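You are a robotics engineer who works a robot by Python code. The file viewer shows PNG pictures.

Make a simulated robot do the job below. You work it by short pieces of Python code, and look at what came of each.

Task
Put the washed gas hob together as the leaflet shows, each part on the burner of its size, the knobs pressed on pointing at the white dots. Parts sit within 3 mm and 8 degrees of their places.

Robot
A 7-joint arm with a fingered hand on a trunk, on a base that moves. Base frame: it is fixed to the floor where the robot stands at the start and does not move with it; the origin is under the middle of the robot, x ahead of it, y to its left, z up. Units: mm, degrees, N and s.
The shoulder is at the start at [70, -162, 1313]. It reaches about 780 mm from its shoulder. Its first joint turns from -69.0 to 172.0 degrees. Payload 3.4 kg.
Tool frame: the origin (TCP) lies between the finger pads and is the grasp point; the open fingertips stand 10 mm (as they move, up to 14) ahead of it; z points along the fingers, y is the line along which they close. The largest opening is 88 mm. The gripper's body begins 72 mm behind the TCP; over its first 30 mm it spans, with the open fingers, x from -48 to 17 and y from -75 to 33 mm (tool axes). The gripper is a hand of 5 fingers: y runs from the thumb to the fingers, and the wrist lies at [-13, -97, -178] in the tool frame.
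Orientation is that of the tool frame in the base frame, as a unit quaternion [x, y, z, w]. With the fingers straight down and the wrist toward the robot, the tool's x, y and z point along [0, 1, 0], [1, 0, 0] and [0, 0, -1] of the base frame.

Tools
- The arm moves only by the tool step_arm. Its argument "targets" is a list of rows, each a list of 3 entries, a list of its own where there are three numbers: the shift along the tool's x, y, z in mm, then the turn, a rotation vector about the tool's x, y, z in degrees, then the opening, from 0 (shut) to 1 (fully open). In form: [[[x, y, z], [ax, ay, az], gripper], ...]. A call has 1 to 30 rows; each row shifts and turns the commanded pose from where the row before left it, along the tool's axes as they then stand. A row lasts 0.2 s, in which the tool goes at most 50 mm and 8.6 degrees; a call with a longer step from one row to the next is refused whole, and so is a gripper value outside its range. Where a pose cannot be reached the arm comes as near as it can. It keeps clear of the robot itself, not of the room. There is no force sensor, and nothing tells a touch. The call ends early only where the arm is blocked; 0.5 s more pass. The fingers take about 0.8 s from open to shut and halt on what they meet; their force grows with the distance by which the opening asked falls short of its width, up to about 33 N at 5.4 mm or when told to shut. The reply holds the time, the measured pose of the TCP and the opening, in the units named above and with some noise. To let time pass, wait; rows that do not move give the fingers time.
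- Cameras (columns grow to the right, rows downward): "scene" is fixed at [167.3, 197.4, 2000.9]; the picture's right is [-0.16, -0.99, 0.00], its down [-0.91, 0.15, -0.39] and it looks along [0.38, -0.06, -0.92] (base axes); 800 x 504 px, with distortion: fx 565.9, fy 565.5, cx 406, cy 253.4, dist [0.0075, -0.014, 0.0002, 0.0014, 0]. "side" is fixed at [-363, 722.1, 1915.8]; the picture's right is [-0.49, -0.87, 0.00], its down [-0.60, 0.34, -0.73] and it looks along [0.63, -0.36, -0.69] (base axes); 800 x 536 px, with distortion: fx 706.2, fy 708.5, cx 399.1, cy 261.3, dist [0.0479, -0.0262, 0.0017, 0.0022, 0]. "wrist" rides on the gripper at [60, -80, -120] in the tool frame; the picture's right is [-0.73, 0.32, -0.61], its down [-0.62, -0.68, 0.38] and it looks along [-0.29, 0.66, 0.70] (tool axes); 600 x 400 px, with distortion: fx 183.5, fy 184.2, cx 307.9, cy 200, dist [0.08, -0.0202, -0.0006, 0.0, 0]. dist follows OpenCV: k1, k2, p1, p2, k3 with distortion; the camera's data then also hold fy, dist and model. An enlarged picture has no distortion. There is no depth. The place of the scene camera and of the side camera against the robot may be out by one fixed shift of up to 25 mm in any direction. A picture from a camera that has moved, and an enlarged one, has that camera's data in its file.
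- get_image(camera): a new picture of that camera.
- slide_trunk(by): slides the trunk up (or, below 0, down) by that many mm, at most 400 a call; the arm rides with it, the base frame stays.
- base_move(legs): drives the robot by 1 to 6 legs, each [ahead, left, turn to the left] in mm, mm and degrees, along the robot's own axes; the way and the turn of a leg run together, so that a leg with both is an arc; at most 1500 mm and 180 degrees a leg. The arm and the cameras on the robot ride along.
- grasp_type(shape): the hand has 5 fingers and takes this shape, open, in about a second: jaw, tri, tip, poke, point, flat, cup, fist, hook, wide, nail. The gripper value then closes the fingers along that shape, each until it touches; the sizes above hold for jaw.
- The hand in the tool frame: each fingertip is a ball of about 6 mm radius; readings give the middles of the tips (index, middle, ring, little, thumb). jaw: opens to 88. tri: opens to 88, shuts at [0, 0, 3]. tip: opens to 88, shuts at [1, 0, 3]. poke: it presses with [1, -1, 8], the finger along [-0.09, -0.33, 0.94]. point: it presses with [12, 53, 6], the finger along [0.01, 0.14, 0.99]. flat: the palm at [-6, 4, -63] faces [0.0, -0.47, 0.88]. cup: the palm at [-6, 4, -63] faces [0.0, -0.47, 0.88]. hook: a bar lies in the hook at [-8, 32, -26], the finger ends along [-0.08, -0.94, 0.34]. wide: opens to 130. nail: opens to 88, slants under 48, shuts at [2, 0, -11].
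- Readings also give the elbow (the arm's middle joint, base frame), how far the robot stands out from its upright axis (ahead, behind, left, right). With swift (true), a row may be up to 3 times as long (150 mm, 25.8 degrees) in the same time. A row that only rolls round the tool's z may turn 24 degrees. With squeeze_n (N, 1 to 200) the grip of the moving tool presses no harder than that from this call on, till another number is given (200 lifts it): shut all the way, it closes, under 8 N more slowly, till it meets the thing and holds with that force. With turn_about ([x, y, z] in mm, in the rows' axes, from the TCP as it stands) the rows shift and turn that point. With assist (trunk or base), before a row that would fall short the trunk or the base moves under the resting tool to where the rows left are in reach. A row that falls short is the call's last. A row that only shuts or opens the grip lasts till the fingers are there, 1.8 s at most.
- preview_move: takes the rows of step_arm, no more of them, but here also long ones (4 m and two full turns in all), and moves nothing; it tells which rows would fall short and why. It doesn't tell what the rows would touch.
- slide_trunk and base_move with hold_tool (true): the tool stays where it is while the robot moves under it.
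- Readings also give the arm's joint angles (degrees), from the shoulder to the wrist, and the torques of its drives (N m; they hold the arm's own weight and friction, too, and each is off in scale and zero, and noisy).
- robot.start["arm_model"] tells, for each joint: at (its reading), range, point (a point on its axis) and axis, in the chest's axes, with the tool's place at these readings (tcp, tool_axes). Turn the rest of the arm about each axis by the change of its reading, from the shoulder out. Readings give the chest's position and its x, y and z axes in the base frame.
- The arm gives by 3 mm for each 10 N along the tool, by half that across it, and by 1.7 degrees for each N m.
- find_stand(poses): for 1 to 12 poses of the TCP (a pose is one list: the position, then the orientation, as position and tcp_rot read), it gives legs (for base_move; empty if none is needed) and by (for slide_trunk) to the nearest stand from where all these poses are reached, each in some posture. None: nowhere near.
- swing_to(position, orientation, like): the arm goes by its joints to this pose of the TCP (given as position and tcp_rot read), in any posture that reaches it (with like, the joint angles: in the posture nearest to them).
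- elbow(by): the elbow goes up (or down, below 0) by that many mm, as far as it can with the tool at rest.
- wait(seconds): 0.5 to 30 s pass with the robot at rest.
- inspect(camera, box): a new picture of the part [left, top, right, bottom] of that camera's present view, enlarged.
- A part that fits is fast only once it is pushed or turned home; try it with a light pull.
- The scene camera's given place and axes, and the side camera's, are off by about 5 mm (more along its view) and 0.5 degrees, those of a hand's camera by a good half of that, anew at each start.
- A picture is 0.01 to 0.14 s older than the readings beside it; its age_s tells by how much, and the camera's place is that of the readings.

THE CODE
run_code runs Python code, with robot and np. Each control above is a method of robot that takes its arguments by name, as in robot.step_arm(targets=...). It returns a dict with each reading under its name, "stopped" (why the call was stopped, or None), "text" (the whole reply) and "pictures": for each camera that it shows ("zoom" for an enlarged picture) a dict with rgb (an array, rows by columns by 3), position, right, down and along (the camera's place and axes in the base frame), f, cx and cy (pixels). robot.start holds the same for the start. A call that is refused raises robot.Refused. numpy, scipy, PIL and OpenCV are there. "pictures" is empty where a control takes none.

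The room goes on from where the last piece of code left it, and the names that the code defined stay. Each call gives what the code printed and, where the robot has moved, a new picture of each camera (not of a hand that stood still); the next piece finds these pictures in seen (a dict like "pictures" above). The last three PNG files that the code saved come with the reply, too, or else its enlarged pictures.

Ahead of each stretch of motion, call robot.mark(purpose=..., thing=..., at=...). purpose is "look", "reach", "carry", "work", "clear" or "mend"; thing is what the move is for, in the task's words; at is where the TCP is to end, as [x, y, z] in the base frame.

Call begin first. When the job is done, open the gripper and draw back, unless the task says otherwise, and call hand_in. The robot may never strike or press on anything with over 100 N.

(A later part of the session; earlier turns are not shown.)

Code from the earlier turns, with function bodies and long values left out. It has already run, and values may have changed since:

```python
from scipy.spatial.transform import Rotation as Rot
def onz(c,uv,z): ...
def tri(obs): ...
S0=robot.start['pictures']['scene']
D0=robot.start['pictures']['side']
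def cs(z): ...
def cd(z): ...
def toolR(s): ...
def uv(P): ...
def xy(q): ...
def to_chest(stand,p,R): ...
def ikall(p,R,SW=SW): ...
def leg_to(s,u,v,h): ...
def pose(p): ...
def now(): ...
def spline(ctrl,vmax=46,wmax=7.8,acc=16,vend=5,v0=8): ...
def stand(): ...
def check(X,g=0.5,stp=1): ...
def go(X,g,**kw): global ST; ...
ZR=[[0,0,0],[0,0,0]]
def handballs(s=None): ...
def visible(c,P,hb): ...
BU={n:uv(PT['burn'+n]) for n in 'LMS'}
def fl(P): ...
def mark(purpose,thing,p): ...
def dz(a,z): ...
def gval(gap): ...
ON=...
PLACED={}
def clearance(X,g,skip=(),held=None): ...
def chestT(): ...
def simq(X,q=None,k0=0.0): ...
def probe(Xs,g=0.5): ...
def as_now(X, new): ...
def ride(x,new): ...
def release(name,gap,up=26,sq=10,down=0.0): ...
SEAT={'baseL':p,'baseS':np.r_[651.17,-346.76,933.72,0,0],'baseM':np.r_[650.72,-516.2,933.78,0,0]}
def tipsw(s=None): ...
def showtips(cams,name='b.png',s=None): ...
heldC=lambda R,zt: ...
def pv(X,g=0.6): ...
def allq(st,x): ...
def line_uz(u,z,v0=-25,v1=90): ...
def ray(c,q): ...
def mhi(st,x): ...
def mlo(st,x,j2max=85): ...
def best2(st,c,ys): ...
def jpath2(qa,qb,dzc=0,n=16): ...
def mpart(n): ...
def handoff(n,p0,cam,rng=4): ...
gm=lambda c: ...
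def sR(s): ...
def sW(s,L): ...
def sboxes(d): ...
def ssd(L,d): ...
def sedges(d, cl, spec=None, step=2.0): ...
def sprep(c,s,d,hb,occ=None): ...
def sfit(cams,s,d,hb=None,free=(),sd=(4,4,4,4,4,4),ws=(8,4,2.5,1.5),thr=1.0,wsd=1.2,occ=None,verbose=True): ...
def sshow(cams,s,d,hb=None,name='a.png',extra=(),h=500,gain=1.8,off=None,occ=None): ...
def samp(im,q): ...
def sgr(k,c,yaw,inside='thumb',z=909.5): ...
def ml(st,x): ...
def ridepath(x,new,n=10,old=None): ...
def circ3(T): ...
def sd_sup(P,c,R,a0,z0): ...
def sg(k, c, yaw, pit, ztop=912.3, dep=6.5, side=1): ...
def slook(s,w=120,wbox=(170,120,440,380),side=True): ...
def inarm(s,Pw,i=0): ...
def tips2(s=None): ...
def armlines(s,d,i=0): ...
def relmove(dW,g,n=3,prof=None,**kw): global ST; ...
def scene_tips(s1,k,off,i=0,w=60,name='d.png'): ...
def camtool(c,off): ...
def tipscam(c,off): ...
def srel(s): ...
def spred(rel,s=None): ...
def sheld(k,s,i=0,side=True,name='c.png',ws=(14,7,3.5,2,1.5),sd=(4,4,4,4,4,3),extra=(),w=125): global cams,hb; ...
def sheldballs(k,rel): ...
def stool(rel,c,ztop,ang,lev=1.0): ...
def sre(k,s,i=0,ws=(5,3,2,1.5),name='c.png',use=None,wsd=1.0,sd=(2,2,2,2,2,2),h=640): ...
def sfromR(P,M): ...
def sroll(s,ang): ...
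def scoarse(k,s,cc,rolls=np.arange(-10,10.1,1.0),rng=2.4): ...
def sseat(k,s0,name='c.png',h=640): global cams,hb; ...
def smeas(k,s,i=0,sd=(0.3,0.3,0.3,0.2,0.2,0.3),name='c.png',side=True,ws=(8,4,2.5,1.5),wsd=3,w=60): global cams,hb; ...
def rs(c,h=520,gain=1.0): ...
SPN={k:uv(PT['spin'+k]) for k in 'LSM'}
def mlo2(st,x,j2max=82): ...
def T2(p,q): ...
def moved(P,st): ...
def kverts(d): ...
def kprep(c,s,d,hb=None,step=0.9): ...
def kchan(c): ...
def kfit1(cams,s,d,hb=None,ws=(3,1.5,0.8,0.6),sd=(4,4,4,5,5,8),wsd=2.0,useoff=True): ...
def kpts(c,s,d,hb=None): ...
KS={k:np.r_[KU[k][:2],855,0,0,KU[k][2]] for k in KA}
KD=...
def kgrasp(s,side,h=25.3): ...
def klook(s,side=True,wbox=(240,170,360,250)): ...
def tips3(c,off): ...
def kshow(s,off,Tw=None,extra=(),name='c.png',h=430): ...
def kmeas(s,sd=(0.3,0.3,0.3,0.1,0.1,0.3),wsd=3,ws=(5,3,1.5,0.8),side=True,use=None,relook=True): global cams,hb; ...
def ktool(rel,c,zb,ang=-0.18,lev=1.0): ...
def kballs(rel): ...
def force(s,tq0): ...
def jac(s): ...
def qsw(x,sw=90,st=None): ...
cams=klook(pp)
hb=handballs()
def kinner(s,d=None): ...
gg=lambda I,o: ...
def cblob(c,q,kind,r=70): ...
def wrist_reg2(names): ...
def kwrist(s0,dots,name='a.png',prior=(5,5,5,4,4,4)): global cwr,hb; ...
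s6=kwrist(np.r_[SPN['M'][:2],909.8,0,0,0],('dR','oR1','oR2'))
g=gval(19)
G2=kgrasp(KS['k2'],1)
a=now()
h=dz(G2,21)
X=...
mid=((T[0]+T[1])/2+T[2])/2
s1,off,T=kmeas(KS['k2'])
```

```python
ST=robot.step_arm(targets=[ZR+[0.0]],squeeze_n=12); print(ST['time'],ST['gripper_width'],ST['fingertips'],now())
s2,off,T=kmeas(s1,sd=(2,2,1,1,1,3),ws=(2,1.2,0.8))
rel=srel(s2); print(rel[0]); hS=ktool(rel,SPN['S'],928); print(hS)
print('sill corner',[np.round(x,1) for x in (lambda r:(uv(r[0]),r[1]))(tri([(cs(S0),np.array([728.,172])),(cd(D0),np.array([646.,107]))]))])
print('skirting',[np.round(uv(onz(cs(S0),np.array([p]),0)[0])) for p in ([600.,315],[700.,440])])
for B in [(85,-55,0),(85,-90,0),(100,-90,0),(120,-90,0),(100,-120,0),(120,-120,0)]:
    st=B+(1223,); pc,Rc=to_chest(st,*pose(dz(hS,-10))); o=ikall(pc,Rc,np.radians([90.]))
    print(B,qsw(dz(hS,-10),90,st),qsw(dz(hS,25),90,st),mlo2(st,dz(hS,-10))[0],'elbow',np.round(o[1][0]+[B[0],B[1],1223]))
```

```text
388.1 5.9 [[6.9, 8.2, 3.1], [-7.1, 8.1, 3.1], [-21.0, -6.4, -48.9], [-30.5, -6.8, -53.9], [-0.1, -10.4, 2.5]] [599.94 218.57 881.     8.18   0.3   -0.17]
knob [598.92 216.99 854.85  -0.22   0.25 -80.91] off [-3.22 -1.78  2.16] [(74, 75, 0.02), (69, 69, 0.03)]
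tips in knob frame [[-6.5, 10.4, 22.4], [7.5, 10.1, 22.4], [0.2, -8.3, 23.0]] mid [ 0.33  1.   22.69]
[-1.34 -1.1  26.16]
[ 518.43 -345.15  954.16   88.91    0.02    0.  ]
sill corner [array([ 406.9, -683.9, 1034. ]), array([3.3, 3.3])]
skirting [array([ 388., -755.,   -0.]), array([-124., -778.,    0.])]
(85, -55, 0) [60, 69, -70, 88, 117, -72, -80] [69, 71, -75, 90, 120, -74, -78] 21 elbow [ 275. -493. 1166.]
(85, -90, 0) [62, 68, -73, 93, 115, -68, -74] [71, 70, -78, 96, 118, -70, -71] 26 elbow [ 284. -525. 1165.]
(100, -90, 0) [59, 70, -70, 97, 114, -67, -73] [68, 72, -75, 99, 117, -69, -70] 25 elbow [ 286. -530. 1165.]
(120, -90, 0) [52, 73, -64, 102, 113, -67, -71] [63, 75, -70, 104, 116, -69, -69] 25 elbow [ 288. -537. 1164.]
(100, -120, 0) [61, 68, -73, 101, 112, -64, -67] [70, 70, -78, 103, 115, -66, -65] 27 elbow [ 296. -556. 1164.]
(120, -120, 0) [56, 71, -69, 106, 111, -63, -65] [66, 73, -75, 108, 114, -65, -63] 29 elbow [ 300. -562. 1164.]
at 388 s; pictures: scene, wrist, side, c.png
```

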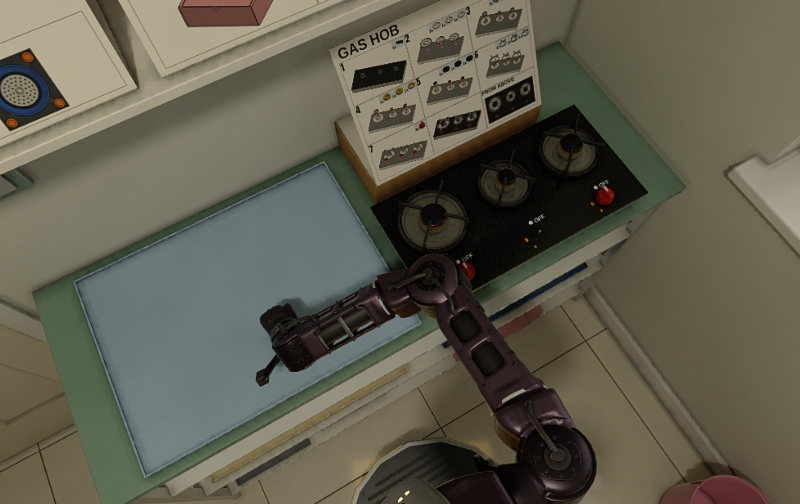

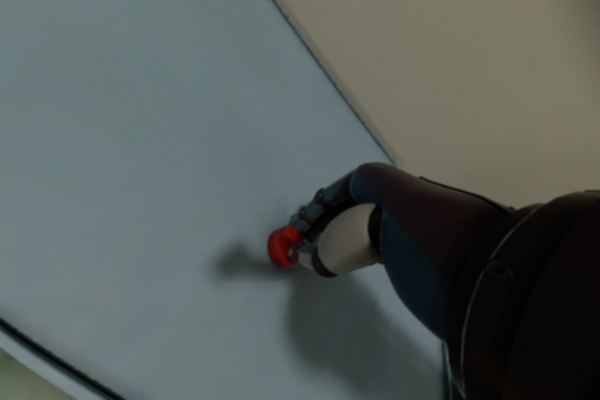

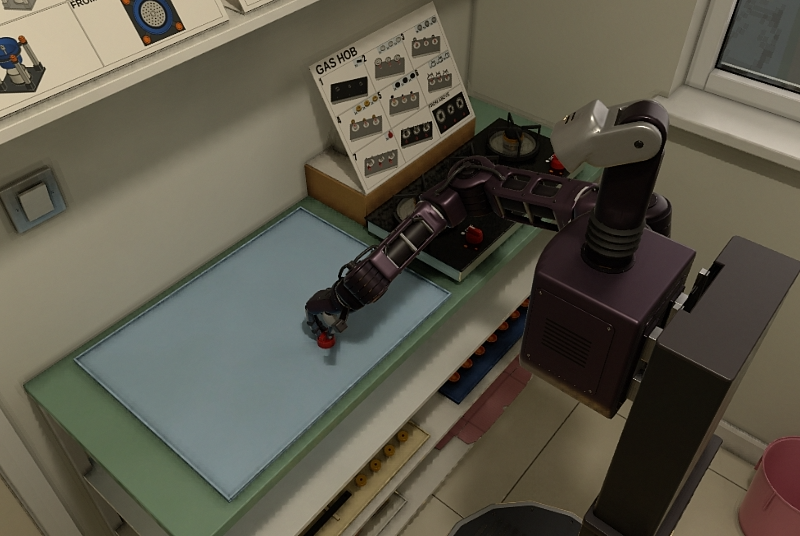

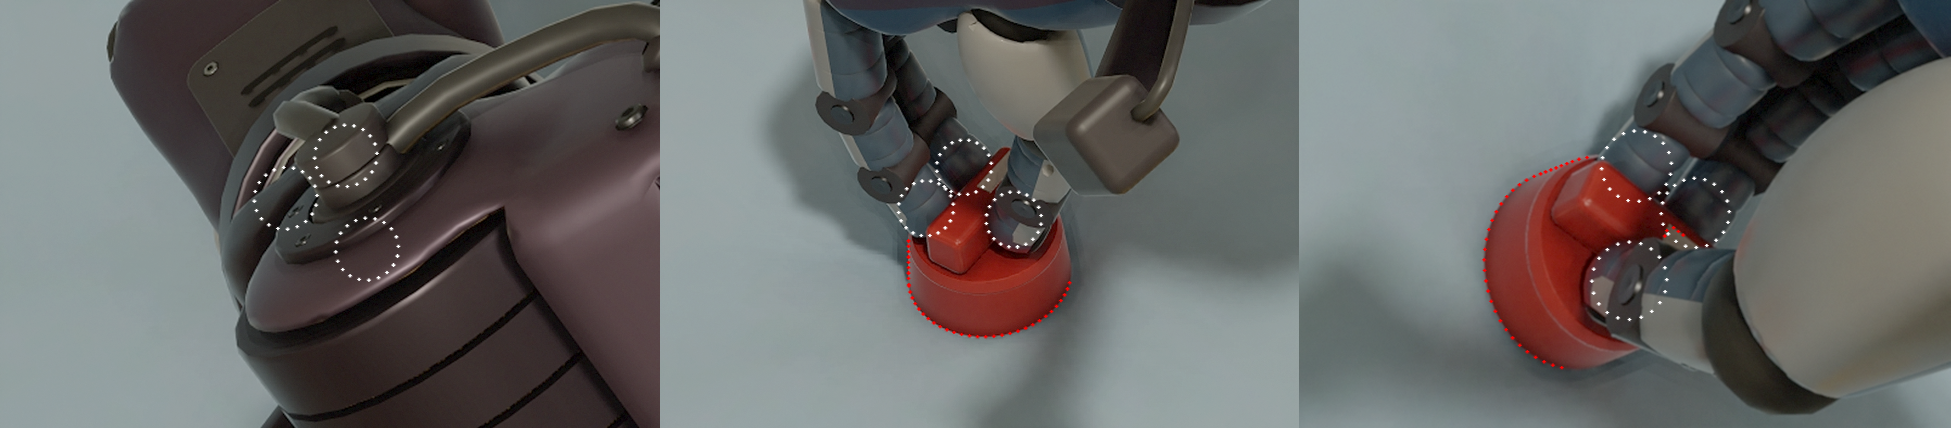

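```python
B_=(85,-64,0.37,stand()[3]); a=now(); pre=ridepath(dz(hS,28),stand(),old=B_)[-1]; print(pre)
X=spline([a,dz(a,28),np.r_[a[0]-10,a[1]-50,960,a[3]+14,a[4:]],np.r_[pre[0]+26,pre[1]+150,988,pre[3]-22,pre[4:]],pre],vmax=44,wmax=8,acc=10,vend=4,v0=5)
check(X,0); clearance(X,0.1,skip=('k2',),held=kballs(rel)); clearance(ridepath(pre,B_),0.1,skip=('k2',),held=kballs(rel))
for x in X[::2]: print(np.round(x[:4]),qsw(x))
assert 'every row' in pv(X,0)
mark('carry','knob for the small burner',dz(hS,-18))
go(X,0,squeeze_n=12)
s3,off,T=kmeas(spred(rel),sd=(4,4,4,3,3,4),wsd=2,ws=(5,3,1.5,0.8))
```

```text
[ 519.21 -153.28  982.16   88.91    0.02    0.  ]
rows 16 margins [10, 9, 9, 10, 14, 19, 24, 28, 29, 31, 30, 25, 20, 15, 11, 9, 8]
every row is in reach
clear [((20, 16.0), 'spinL')]
clear [((20, 2.0), 'spinL')]
[600. 219. 881.   8.] [73, 10, -101, 89, 35, -70, 87]
[598. 211. 907.  10.] [76, 13, -100, 94, 38, -71, 84]
[589. 170. 941.  21.] [78, 24, -97, 105, 42, -67, 71]
[575. 113. 962.  37.] [79, 38, -93, 113, 51, -57, 48]
[560.  50. 975.  52.] [78, 51, -90, 114, 70, -49, 16]
[544. -21. 982.  67.] [76, 62, -85, 110, 96, -51, -24]
[531. -89. 983.  79.] [72, 69, -80, 102, 112, -61, -54]
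[ 523. -134.  983.   86.] [70, 71, -77, 95, 118, -69, -70]
[ 519. -153.  982.   89.] [69, 72, -76, 92, 119, -73, -76]
t 392.1 at [ 519.07 -153.61  980.2    89.06    0.02   -0.11] err [-0.14 -0.34 -1.96  0.15 -0.   -0.12] w 5.8 q [93.4, 71.0, -107.3, 92.6, 128.1, -65.1, -80.5]
tips [[7.3, 7.6, 2.8], [-8.1, 7.3, 2.6], [-0.9, -9.3, 1.3]]
knob [ 519.62 -158.61  952.15   -3.81    0.4    -0.5 ] off [1.05 0.23 3.56] [(54, 74, 0.07), (106, 106, 0.06), (71, 71, 0.03)]
tips in knob frame [[-7.5, 10.4, 24.0], [7.9, 9.9, 24.2], [0.5, -6.7, 24.3]] mid [ 0.35  1.73 24.19]
at 392 s; pictures: scene, wrist, side, c.png
```

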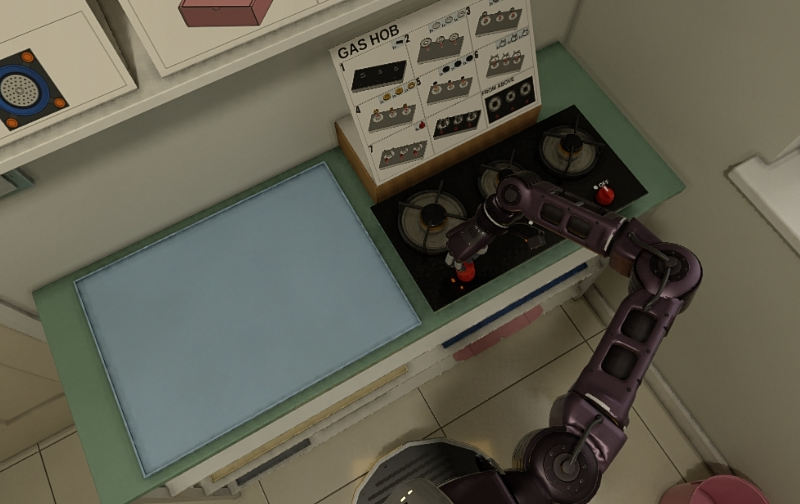

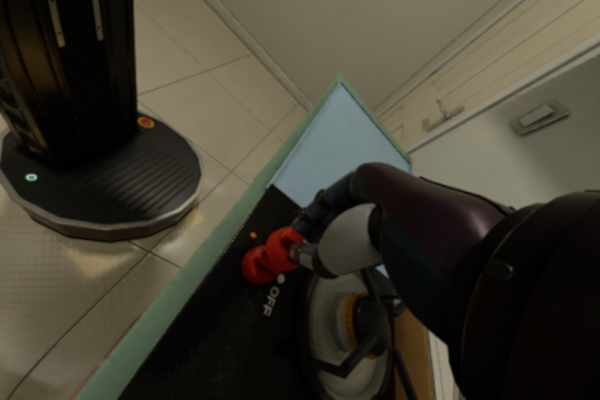

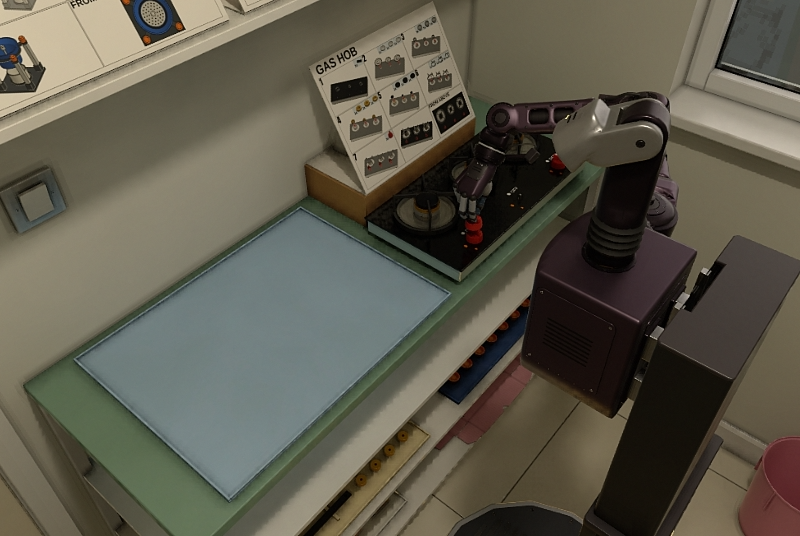

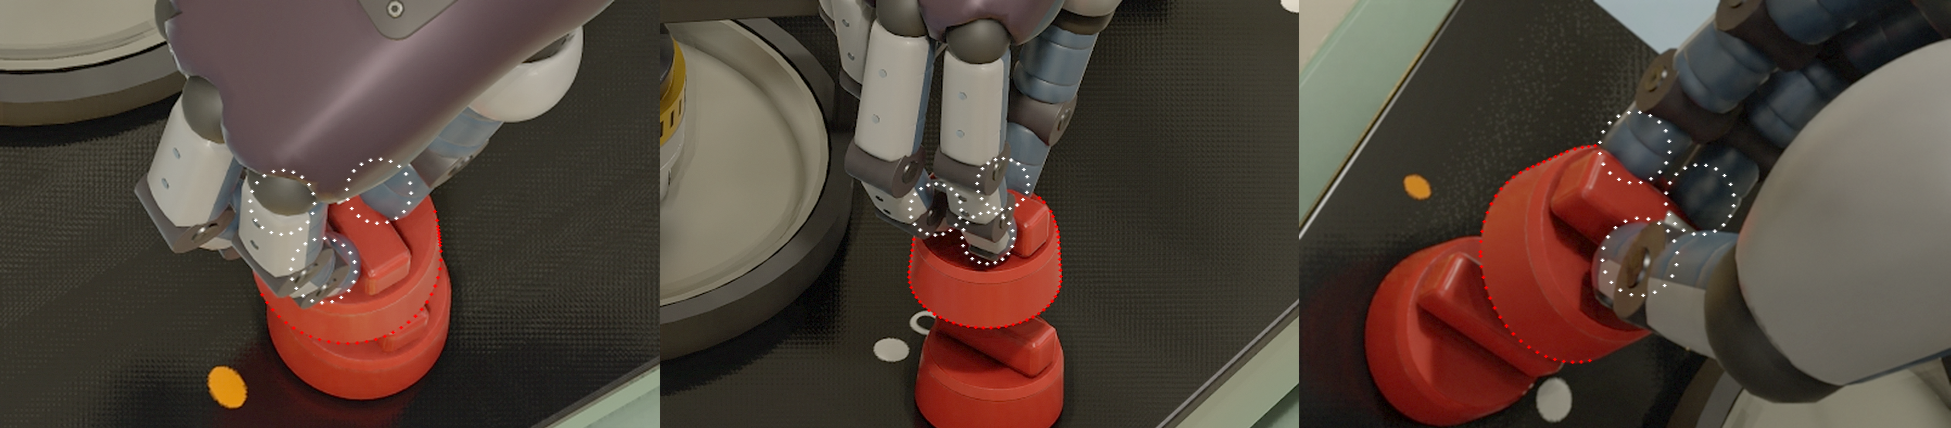

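```python
rel=srel(s3); print(ST['gripper_width'])
ST=robot.base_move(legs=[leg_to(ST,*B_[:3])]); print(ST['stopped'],ST['gripper_width'],stand(),now(),ST['fingertips'])
s4,off,T=kmeas(spred(rel),sd=(4,4,4,5,5,4),wsd=2,ws=(5,3,1.5,0.8,0.6)); print('off spindle',s4[:2]-SPN['S'][:2])
print(kfit1(cams[:2],s4,KD,hb,ws=(1.2,0.7),sd=(4,4,4,5,5,4)),kfit1.info)
```

```text
5.8
None 5.8 (np.float64(86.12569355850562), np.float64(-68.66305344991864), np.float64(0.3703861723772164), np.float64(1223.5)) [ 520.66 -347.41  979.9    89.06   -0.09   -0.13] [[7.3, 7.6, 2.8], [-8.1, 7.3, 2.6], [-21.4, -3.7, -55.0], [-31.3, -3.1, -60.3], [-0.9, -9.3, 1.3]]
knob [ 520.98 -351.72  952.8    -3.75    0.28   -0.22] off [1.19 1.15 2.4 ] [(87, 87, 0.08), (106, 106, 0.03), (68, 74, 0.04)]
tips in knob frame [[-7.4, 10.5, 23.9], [8.0, 9.9, 24.1], [0.5, -6.6, 24.2]] mid [ 0.41  1.81 24.1 ]
off spindle [ 1.24 -5.44]
[ 521.   -351.74  952.88   -4.14    0.06    0.3 ] [(87, 87, 0.06), (106, 106, 0.04)]
at 394 s; pictures: scene, wrist, side, c.png
```

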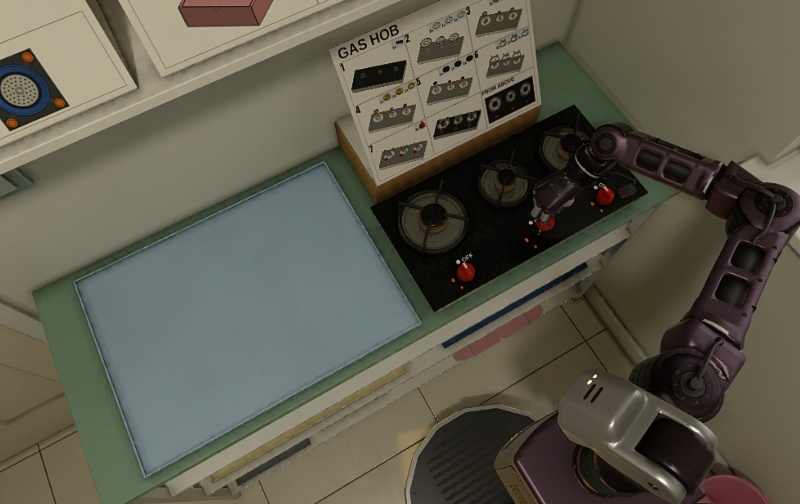

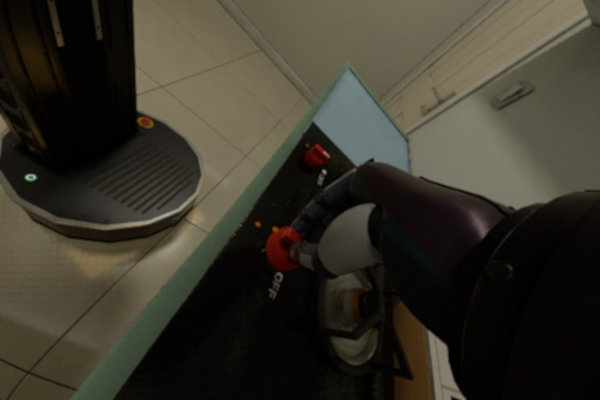

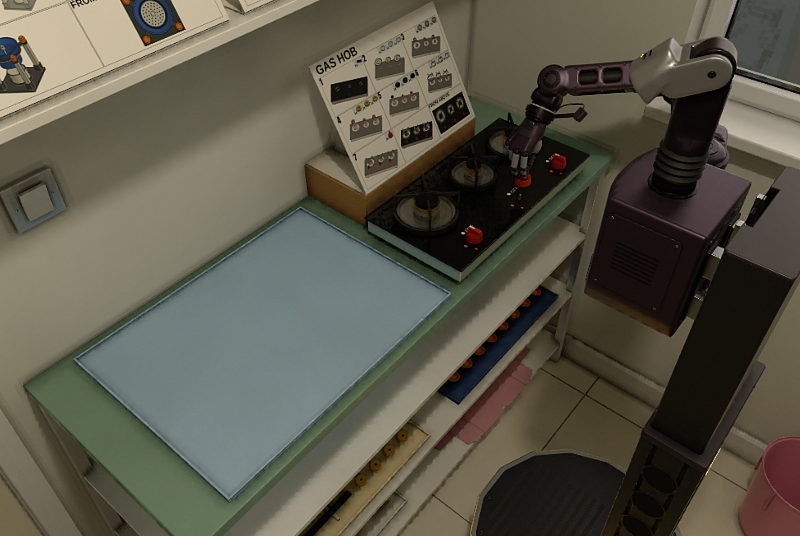

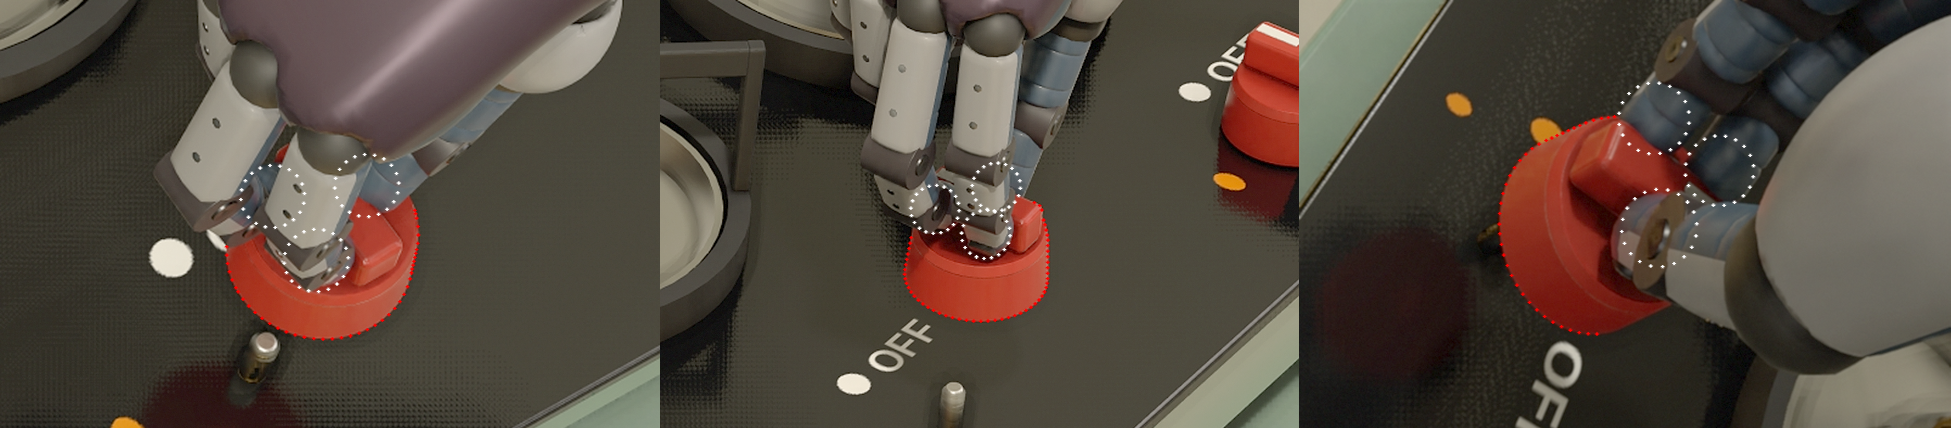

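```python
s4[3]=-3.95; rel=srel(s4); a=now(); tS=SPN['S'][:2]+[-0.2,0]; h=ktool(rel,tS,925.5); print(h-a,'elbow',uv(np.array(ST['elbow'])))
X=spline([a,a+(h-a)*np.r_[0.8,0.8,0.45,0.8,0.8,0.8],dz(h,6),h],vmax=10,acc=4,vend=2.5,v0=3); print(len(X),pv(np.vstack([X,dz(h,-15),dz(h,-30)]),0))
go(X,0,squeeze_n=12)
s5,off,T=kmeas(spred(rel),sd=(4,4,4,5,5,4),wsd=2,ws=(4,2.5,1.5,0.8,0.6)); print('off spindle',s5[:2]-SPN['S'][:2])
sa=kfit1(cams[:2],s5,KD,hb,ws=(1.2,0.7),sd=(4,4,4,5,5,4)); print(sa,kfit1.info)
```

```text
[ -1.57   3.56 -27.07   0.05  -3.95  -0.21] elbow [ 285.59 -509.67 1223.6 ]
6 every row is in reach
t 395.7 at [ 520.14 -344.54  952.8    89.08   -3.74   -0.53] err [ 1.05 -0.69 -0.03 -0.03  0.3  -0.19] w 5.1 q [87.5, 70.5, -106.4, 90.0, 132.6, -61.8, -87.2]
tips [[7.3, 7.6, 2.8], [-8.1, 7.3, 2.6], [-0.9, -9.3, 1.3]]
knob [ 519.31 -345.69  925.79    0.58   -0.11   -0.59] off [ 1.56 -0.47  1.06] [(90, 94, 0.03), (114, 115, 0.03), (69, 74, 0.03)]
tips in knob frame [[-7.3, 10.7, 23.6], [8.1, 10.3, 23.8], [0.7, -6.3, 24.1]] mid [ 0.53  2.07 23.93]
off spindle [-0.43  0.6 ]
[ 519.31 -345.67  925.8     0.61   -0.12   -0.6 ] [(90, 94, 0.04), (114, 115, 0.03)]
at 396 s; pictures: scene, wrist, side, c.png
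```

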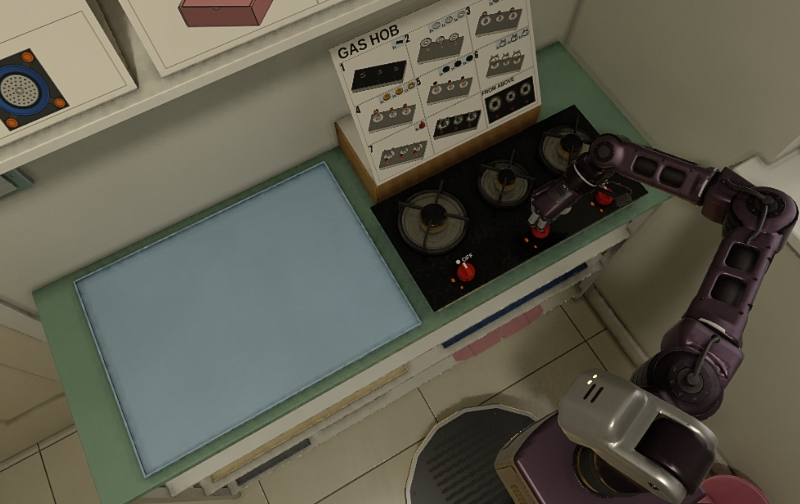

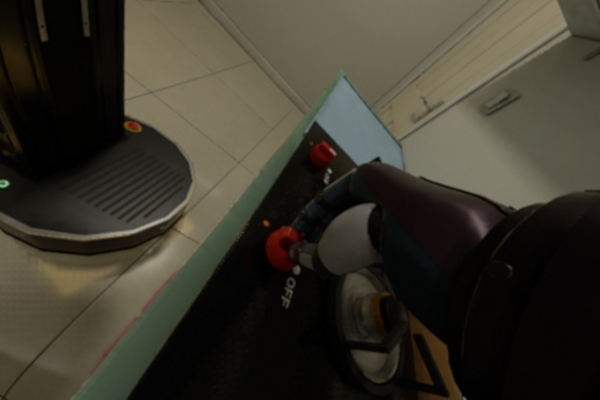

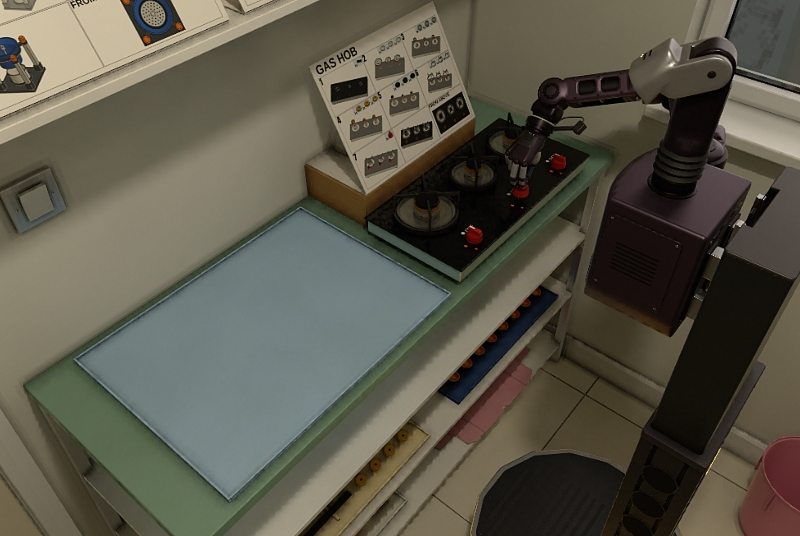

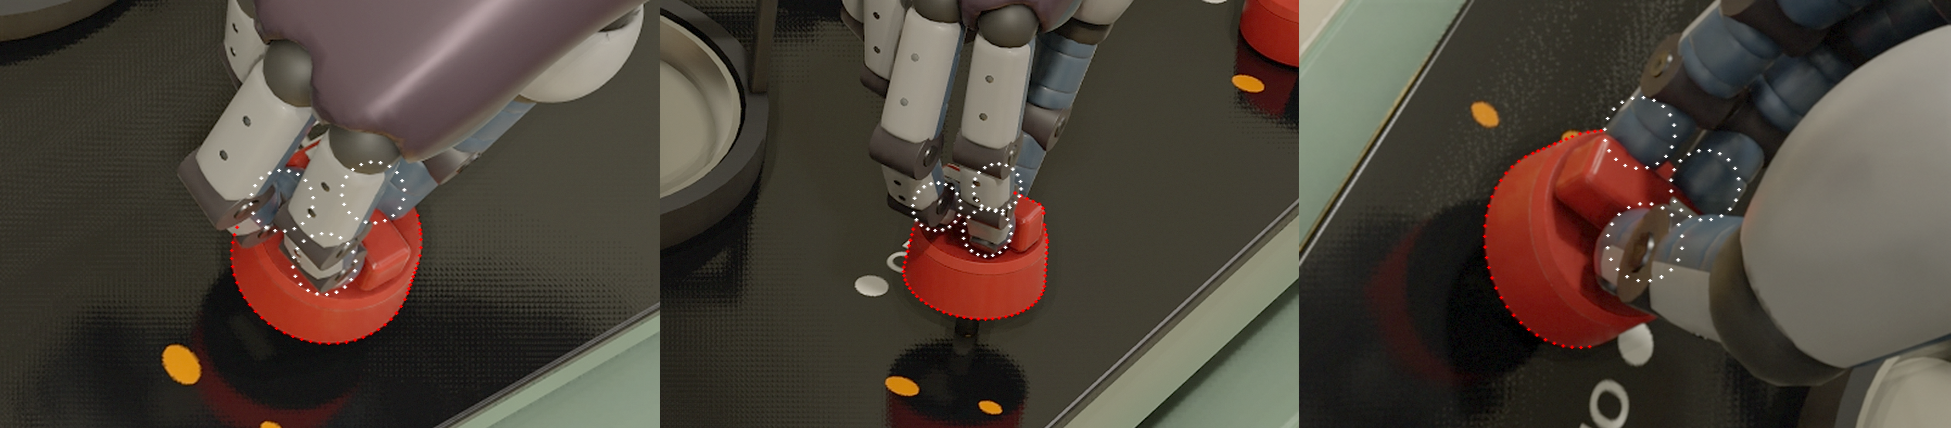

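```python
rel=srel(s5); d=xy(np.r_[tS-s5[:2],0]); d[2]=-9.5
relmove(d,0,prof=[(0.9,0.3),(1,0.68),(1,1)],squeeze_n=12); tq0=np.array(ST['joint torques'])
s6,off,T=kmeas(spred(rel),sd=(4,4,4,5,5,4),wsd=2,ws=(4,2.5,1.5,0.8,0.6)); print('off spindle',s6[:2]-SPN['S'][:2])
if s6[2]<918 and np.linalg.norm(s6[:2]-tS)<1.6:
    mark('work','knob for the small burner',dz(now(),-10)); a=now(); d=xy(np.r_[tS-s6[:2],0]); d[2]=-(s6[2]-909.2+2.3+10)
    relmove(d,0,prof=[(0.8,0.17),(1,0.36),(1,0.55),(1,0.73),(1,0.88),(1,1)],squeeze_n=12); over_=now()[2]-(a[2]+d[2]); print(force(ST,tq0),'overtravel',over_)
    s7,off,T=kmeas(np.r_[tS,909.5,0,0,s6[5]],sd=(4,4,4,3,3,4),wsd=2,ws=(4,2.5,1.5,0.8)); print('off spindle',s7[:2]-SPN['S'][:2])
```

```text
t 396.6 [ 519.85 -343.05  944.9    89.08   -3.74   -0.53] w 5.1 None [[7.3, 7.6, 2.8], [-0.9, -9.3, 1.3]]
knob [ 520.28 -346.73  916.42    0.77    0.29   -0.4 ] off [0.81 0.75 0.8 ] [(90, 91, 0.02), (108, 108, 0.03), (78, 78, 0.02)]
tips in knob frame [[-7.3, 10.7, 23.5], [8.1, 10.2, 23.8], [0.8, -6.4, 24.1]] mid [ 0.59  2.04 23.88]
off spindle [ 0.53 -0.45]
t 398.0 [ 519.33 -344.13  935.3    88.97   -3.69   -0.87] w 6.3 None [[7.3, 7.6, 2.8], [-0.9, -9.3, 1.3]]
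(array([ -0. ,   1.8, -23.5]), -22.5) overtravel 9.923572908281471
knob [ 519.45 -346.21  909.11   -0.02   -0.2    -1.14] off [1.95 0.88 1.3 ] [(88, 92, 0.04), (111, 111, 0.04), (76, 76, 0.03)]
tips in knob frame [[-7.6, 10.1, 22.5], [7.8, 9.8, 22.8], [0.6, -6.8, 22.9]] mid [ 0.35  1.59 22.8 ]
off spindle [-0.29  0.08]
at 398 s; pictures: scene, wrist, side, c.png
```

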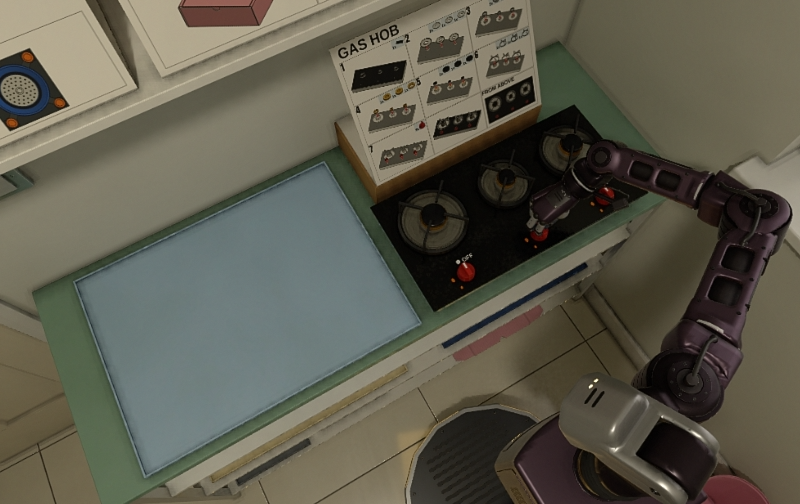

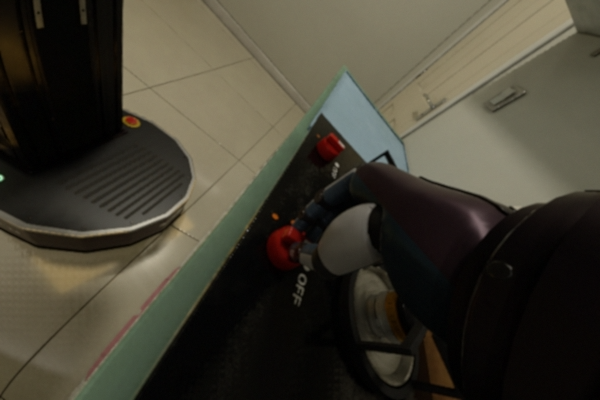

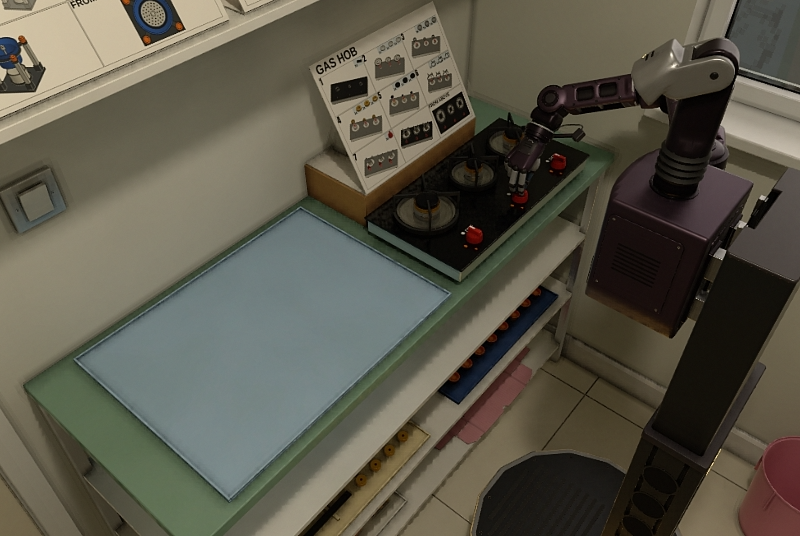

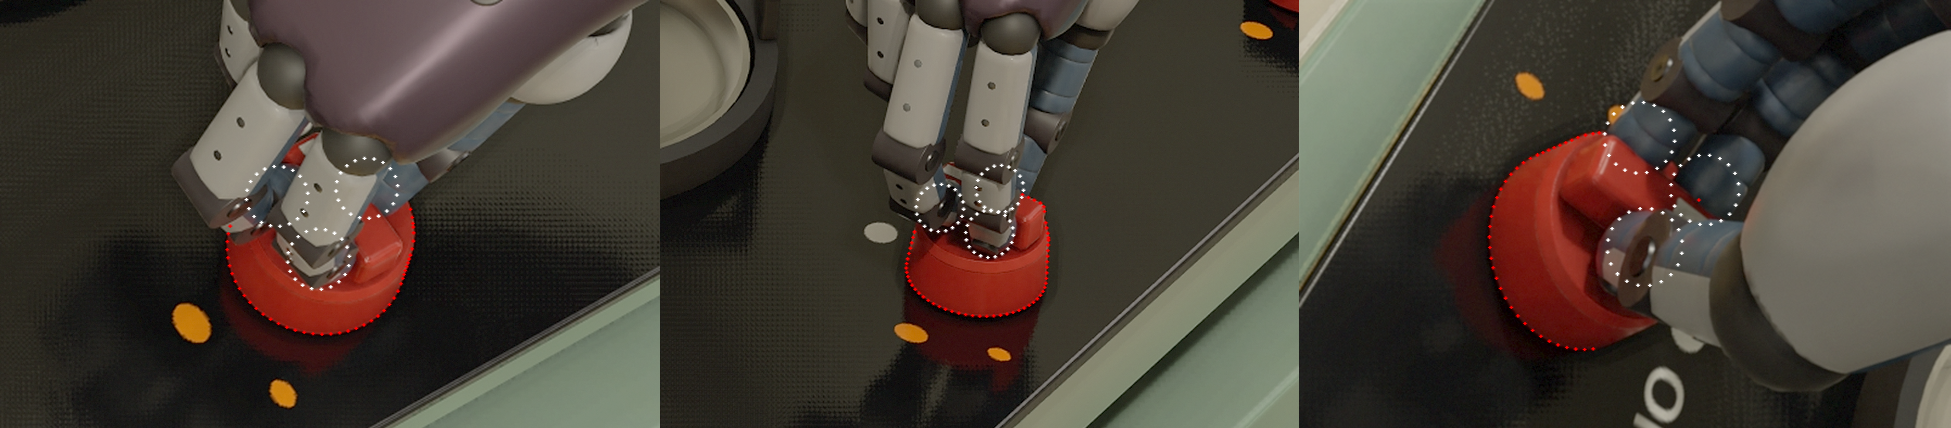

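```python
relmove(np.array([0,0,14.2]),0,prof=[(0,0.35),(0,0.68),(0,0.88),(0,1)],squeeze_n=12); print(force(ST,tq0),ST['fingertips'])
s8,off,T=kmeas(s7,sd=(4,4,4,3,3,4),wsd=2,ws=(4,2.5,1.5,0.8)); print('off spindle',s8[:2]-SPN['S'][:2])
```

```text
t 399.1 [ 520.45 -343.16  937.9    88.96   -4.01   -0.34] w 6.6 None [[7.3, 7.6, 2.8], [-0.9, -9.3, 1.3]]
(array([-1.9, -4.3,  7. ]), 3.7) [[7.3, 7.6, 2.8], [-8.1, 7.6, 3.3], [-21.4, -3.7, -55.0], [-31.3, -3.1, -60.3], [-0.9, -9.3, 1.3]]
knob [ 519.45 -346.21  909.15   -0.15   -0.26   -1.13] off [ 1.77 -0.58  3.08] [(91, 94, 0.04), (110, 110, 0.05), (76, 76, 0.03)]
tips in knob frame [[-7.4, 10.2, 23.8], [8.0, 10.3, 23.2], [0.8, -6.7, 24.0]] mid [ 0.59  1.76 23.74]
off spindle [-0.29  0.07]
at 399 s; pictures: scene, wrist, side, c.png
```

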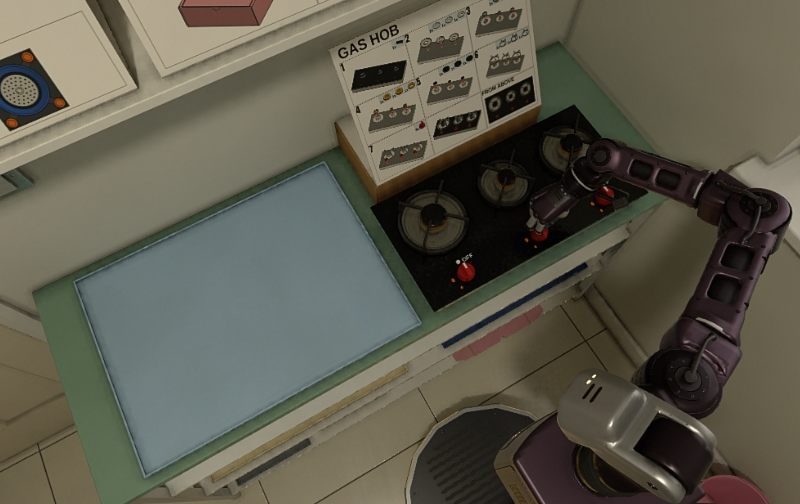

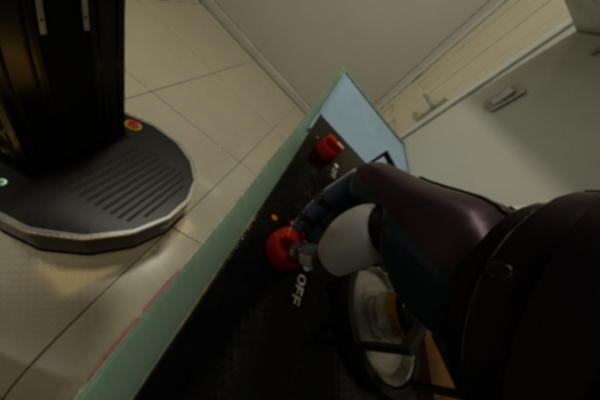

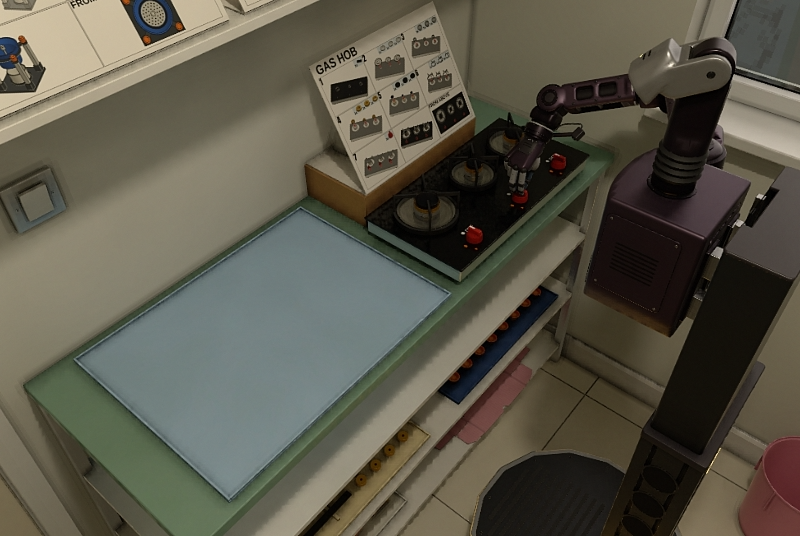

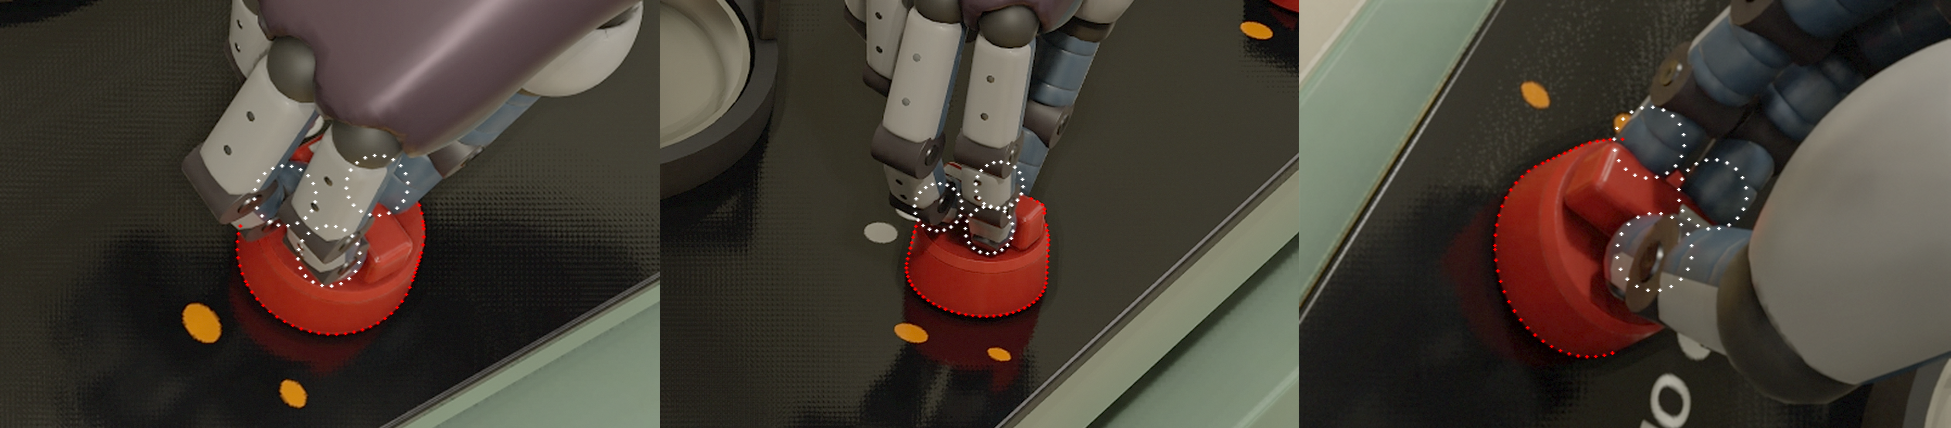

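```python
SEAT['knobS']=s8; PLACED['knobS']=1; ON['k2']=False
a=now(); tg=np.array([xy([*BU[k][:2],940]) for k in 'LSM']+[xy([*SPN[k][:2],925]) for k in 'LSM'])
for e in [(450,-320,1070,85),(430,-330,1060,85),(420,-360,1050,85),(400,-370,1040,85),(410,-300,1050,85),(440,-380,1070,80)]:
    x=np.r_[e,-4,0]; P,R=pose(x); s_={'fingertips':[[7,45,3],[-7,45,3],[0,0,0],[0,0,0],[0,-45,3]],'position':P,'tcp_rot':Rot.from_matrix(R).as_quat()}; Cb,rb=handballs(s_)
    print(e,qsw(x,105),mlo2(stand(),x,84)[0],[visible(c,tg,(Cb,rb+18)).astype(int).tolist() for c in (cs(S0),cd(D0))],probe([np.array([a,dz(a,30),x])],0.9))
```

```text
(450, -320, 1070, 85) [160, 76, -167, 114, 139, -60, -73] 4 [[1, 1, 1, 1, 0, 0], [1, 1, 1, 1, 1, 0]] every row is in reach
(430, -330, 1060, 85) [176, 78, 175, 117, 138, -60, -75] 3 [[1, 1, 1, 1, 1, 0], [1, 1, 1, 1, 1, 0]] every row is in reach
(420, -360, 1050, 85) [-168, 79, 157, 114, 138, -64, -80] 0 [[1, 1, 1, 1, 1, 0], [1, 1, 1, 1, 1, 0]] every row is in reach
(400, -370, 1040, 85) [-148, 78, 136, 115, 137, -64, -82] 3 [[1, 1, 1, 1, 1, 0], [1, 1, 1, 1, 1, 0]] every row is in reach
(410, -300, 1050, 85) [-180, 78, 170, 125, 134, -54, -68] 7 [[1, 1, 1, 1, 0, 0], [1, 1, 1, 1, 1, 0]] every row is in reach
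(440, -380, 1070, 80) [-172, 77, 164, 108, 141, -65, -79] 0 [[1, 1, 1, 1, 1, 0], [1, 1, 1, 1, 1, 0]] every row is in reach
at 399 s; pictures: scene, wrist, side
```

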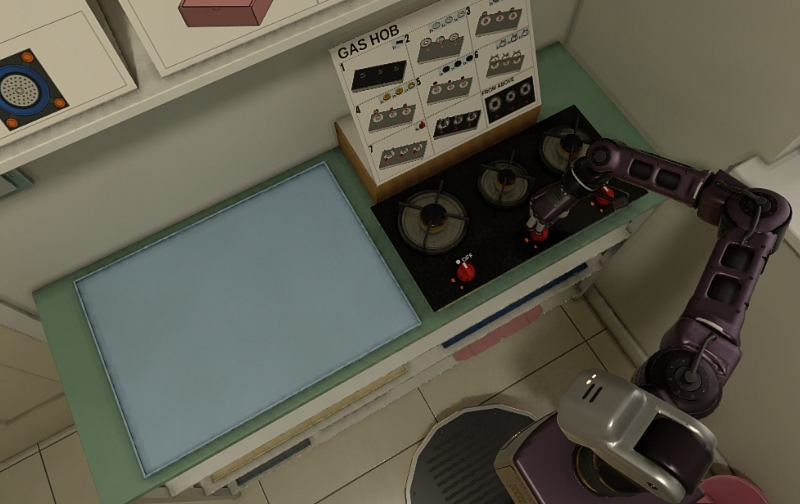

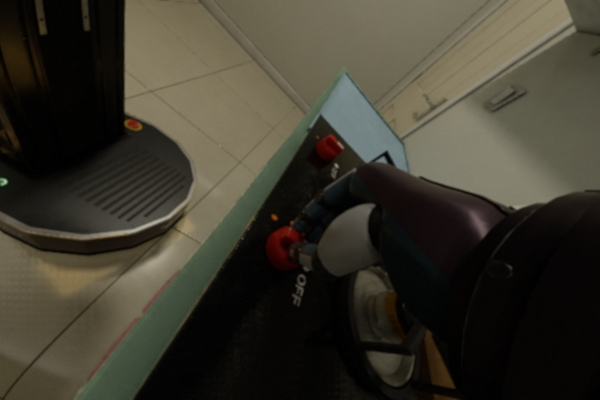

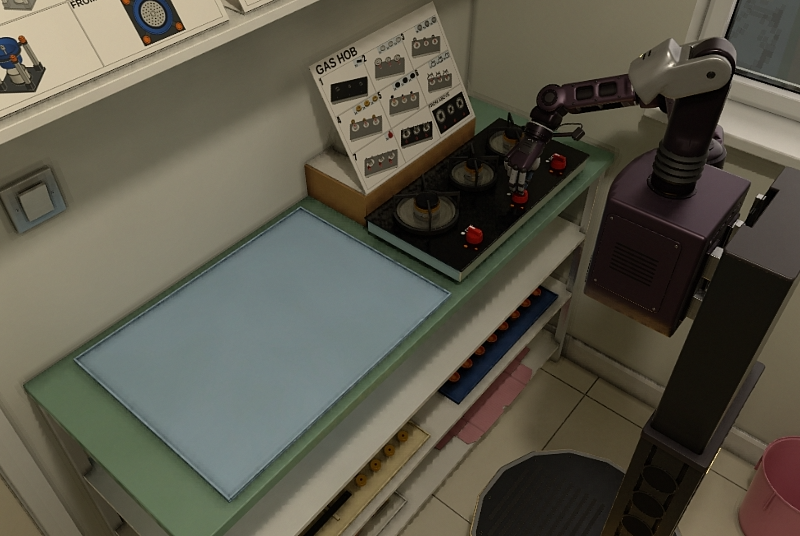

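```python
print('bin',uv(tri([(cs(S0),np.array([722.,478])),(cd(D0),np.array([790.,440]))])[0]))
a=now(); e=a+[0,0,92,0,0,0]; print(qsw(e,105),probe([np.array([a,dz(a,30),e])],0.9))
mark('clear','knob for the small burner',e+[-125,0,0,0,0,0]); g=gval(19)
Rt=toolR(ST); up=lambda z:fl(Rt.T@np.array([0,0,z]))
go([[up(-2.0),[0,0,0],g],ZR+[g],[up(5),[0,0,0],g],[up(14),[0,0,0],gval(30)],[up(24),[0,0,0],0.55],[up(26),[0,0,0],0.8],[up(17),[0,0,0],1.0],[up(6),[0,0,0],1.0]],None,squeeze_n=12)
print(ST['gripper_width'])
ST=robot.base_move(legs=[[-125,0,0]]); print(ST['stopped'],stand(),now(),ST['gripper_width'])
```

```text
bin [-193.62 -636.03  290.39]
[113, 71, -125, 92, 139, -67, -84] every row is in reach
t 401.0 at [ 519.23 -345.27 1028.1    88.96   -4.01   -0.34] err  w 88.1 q [96.4, 73.1, -102.8, 93.0, 131.6, -70.9, -78.5]
tips [[6.9, 48.7, 2.0], [-6.5, 49.6, 2.5], [0.0, -50.8, 0.4]]
88.1
None (np.float64(-41.20414683156576), np.float64(-69.11221515682138), np.float64(0.37573483848051126), np.float64(1224.6)) [ 393.26 -346.34 1028.8    88.95   -3.92   -0.21] 88.2
at 403 s; pictures: scene, wrist, side
```

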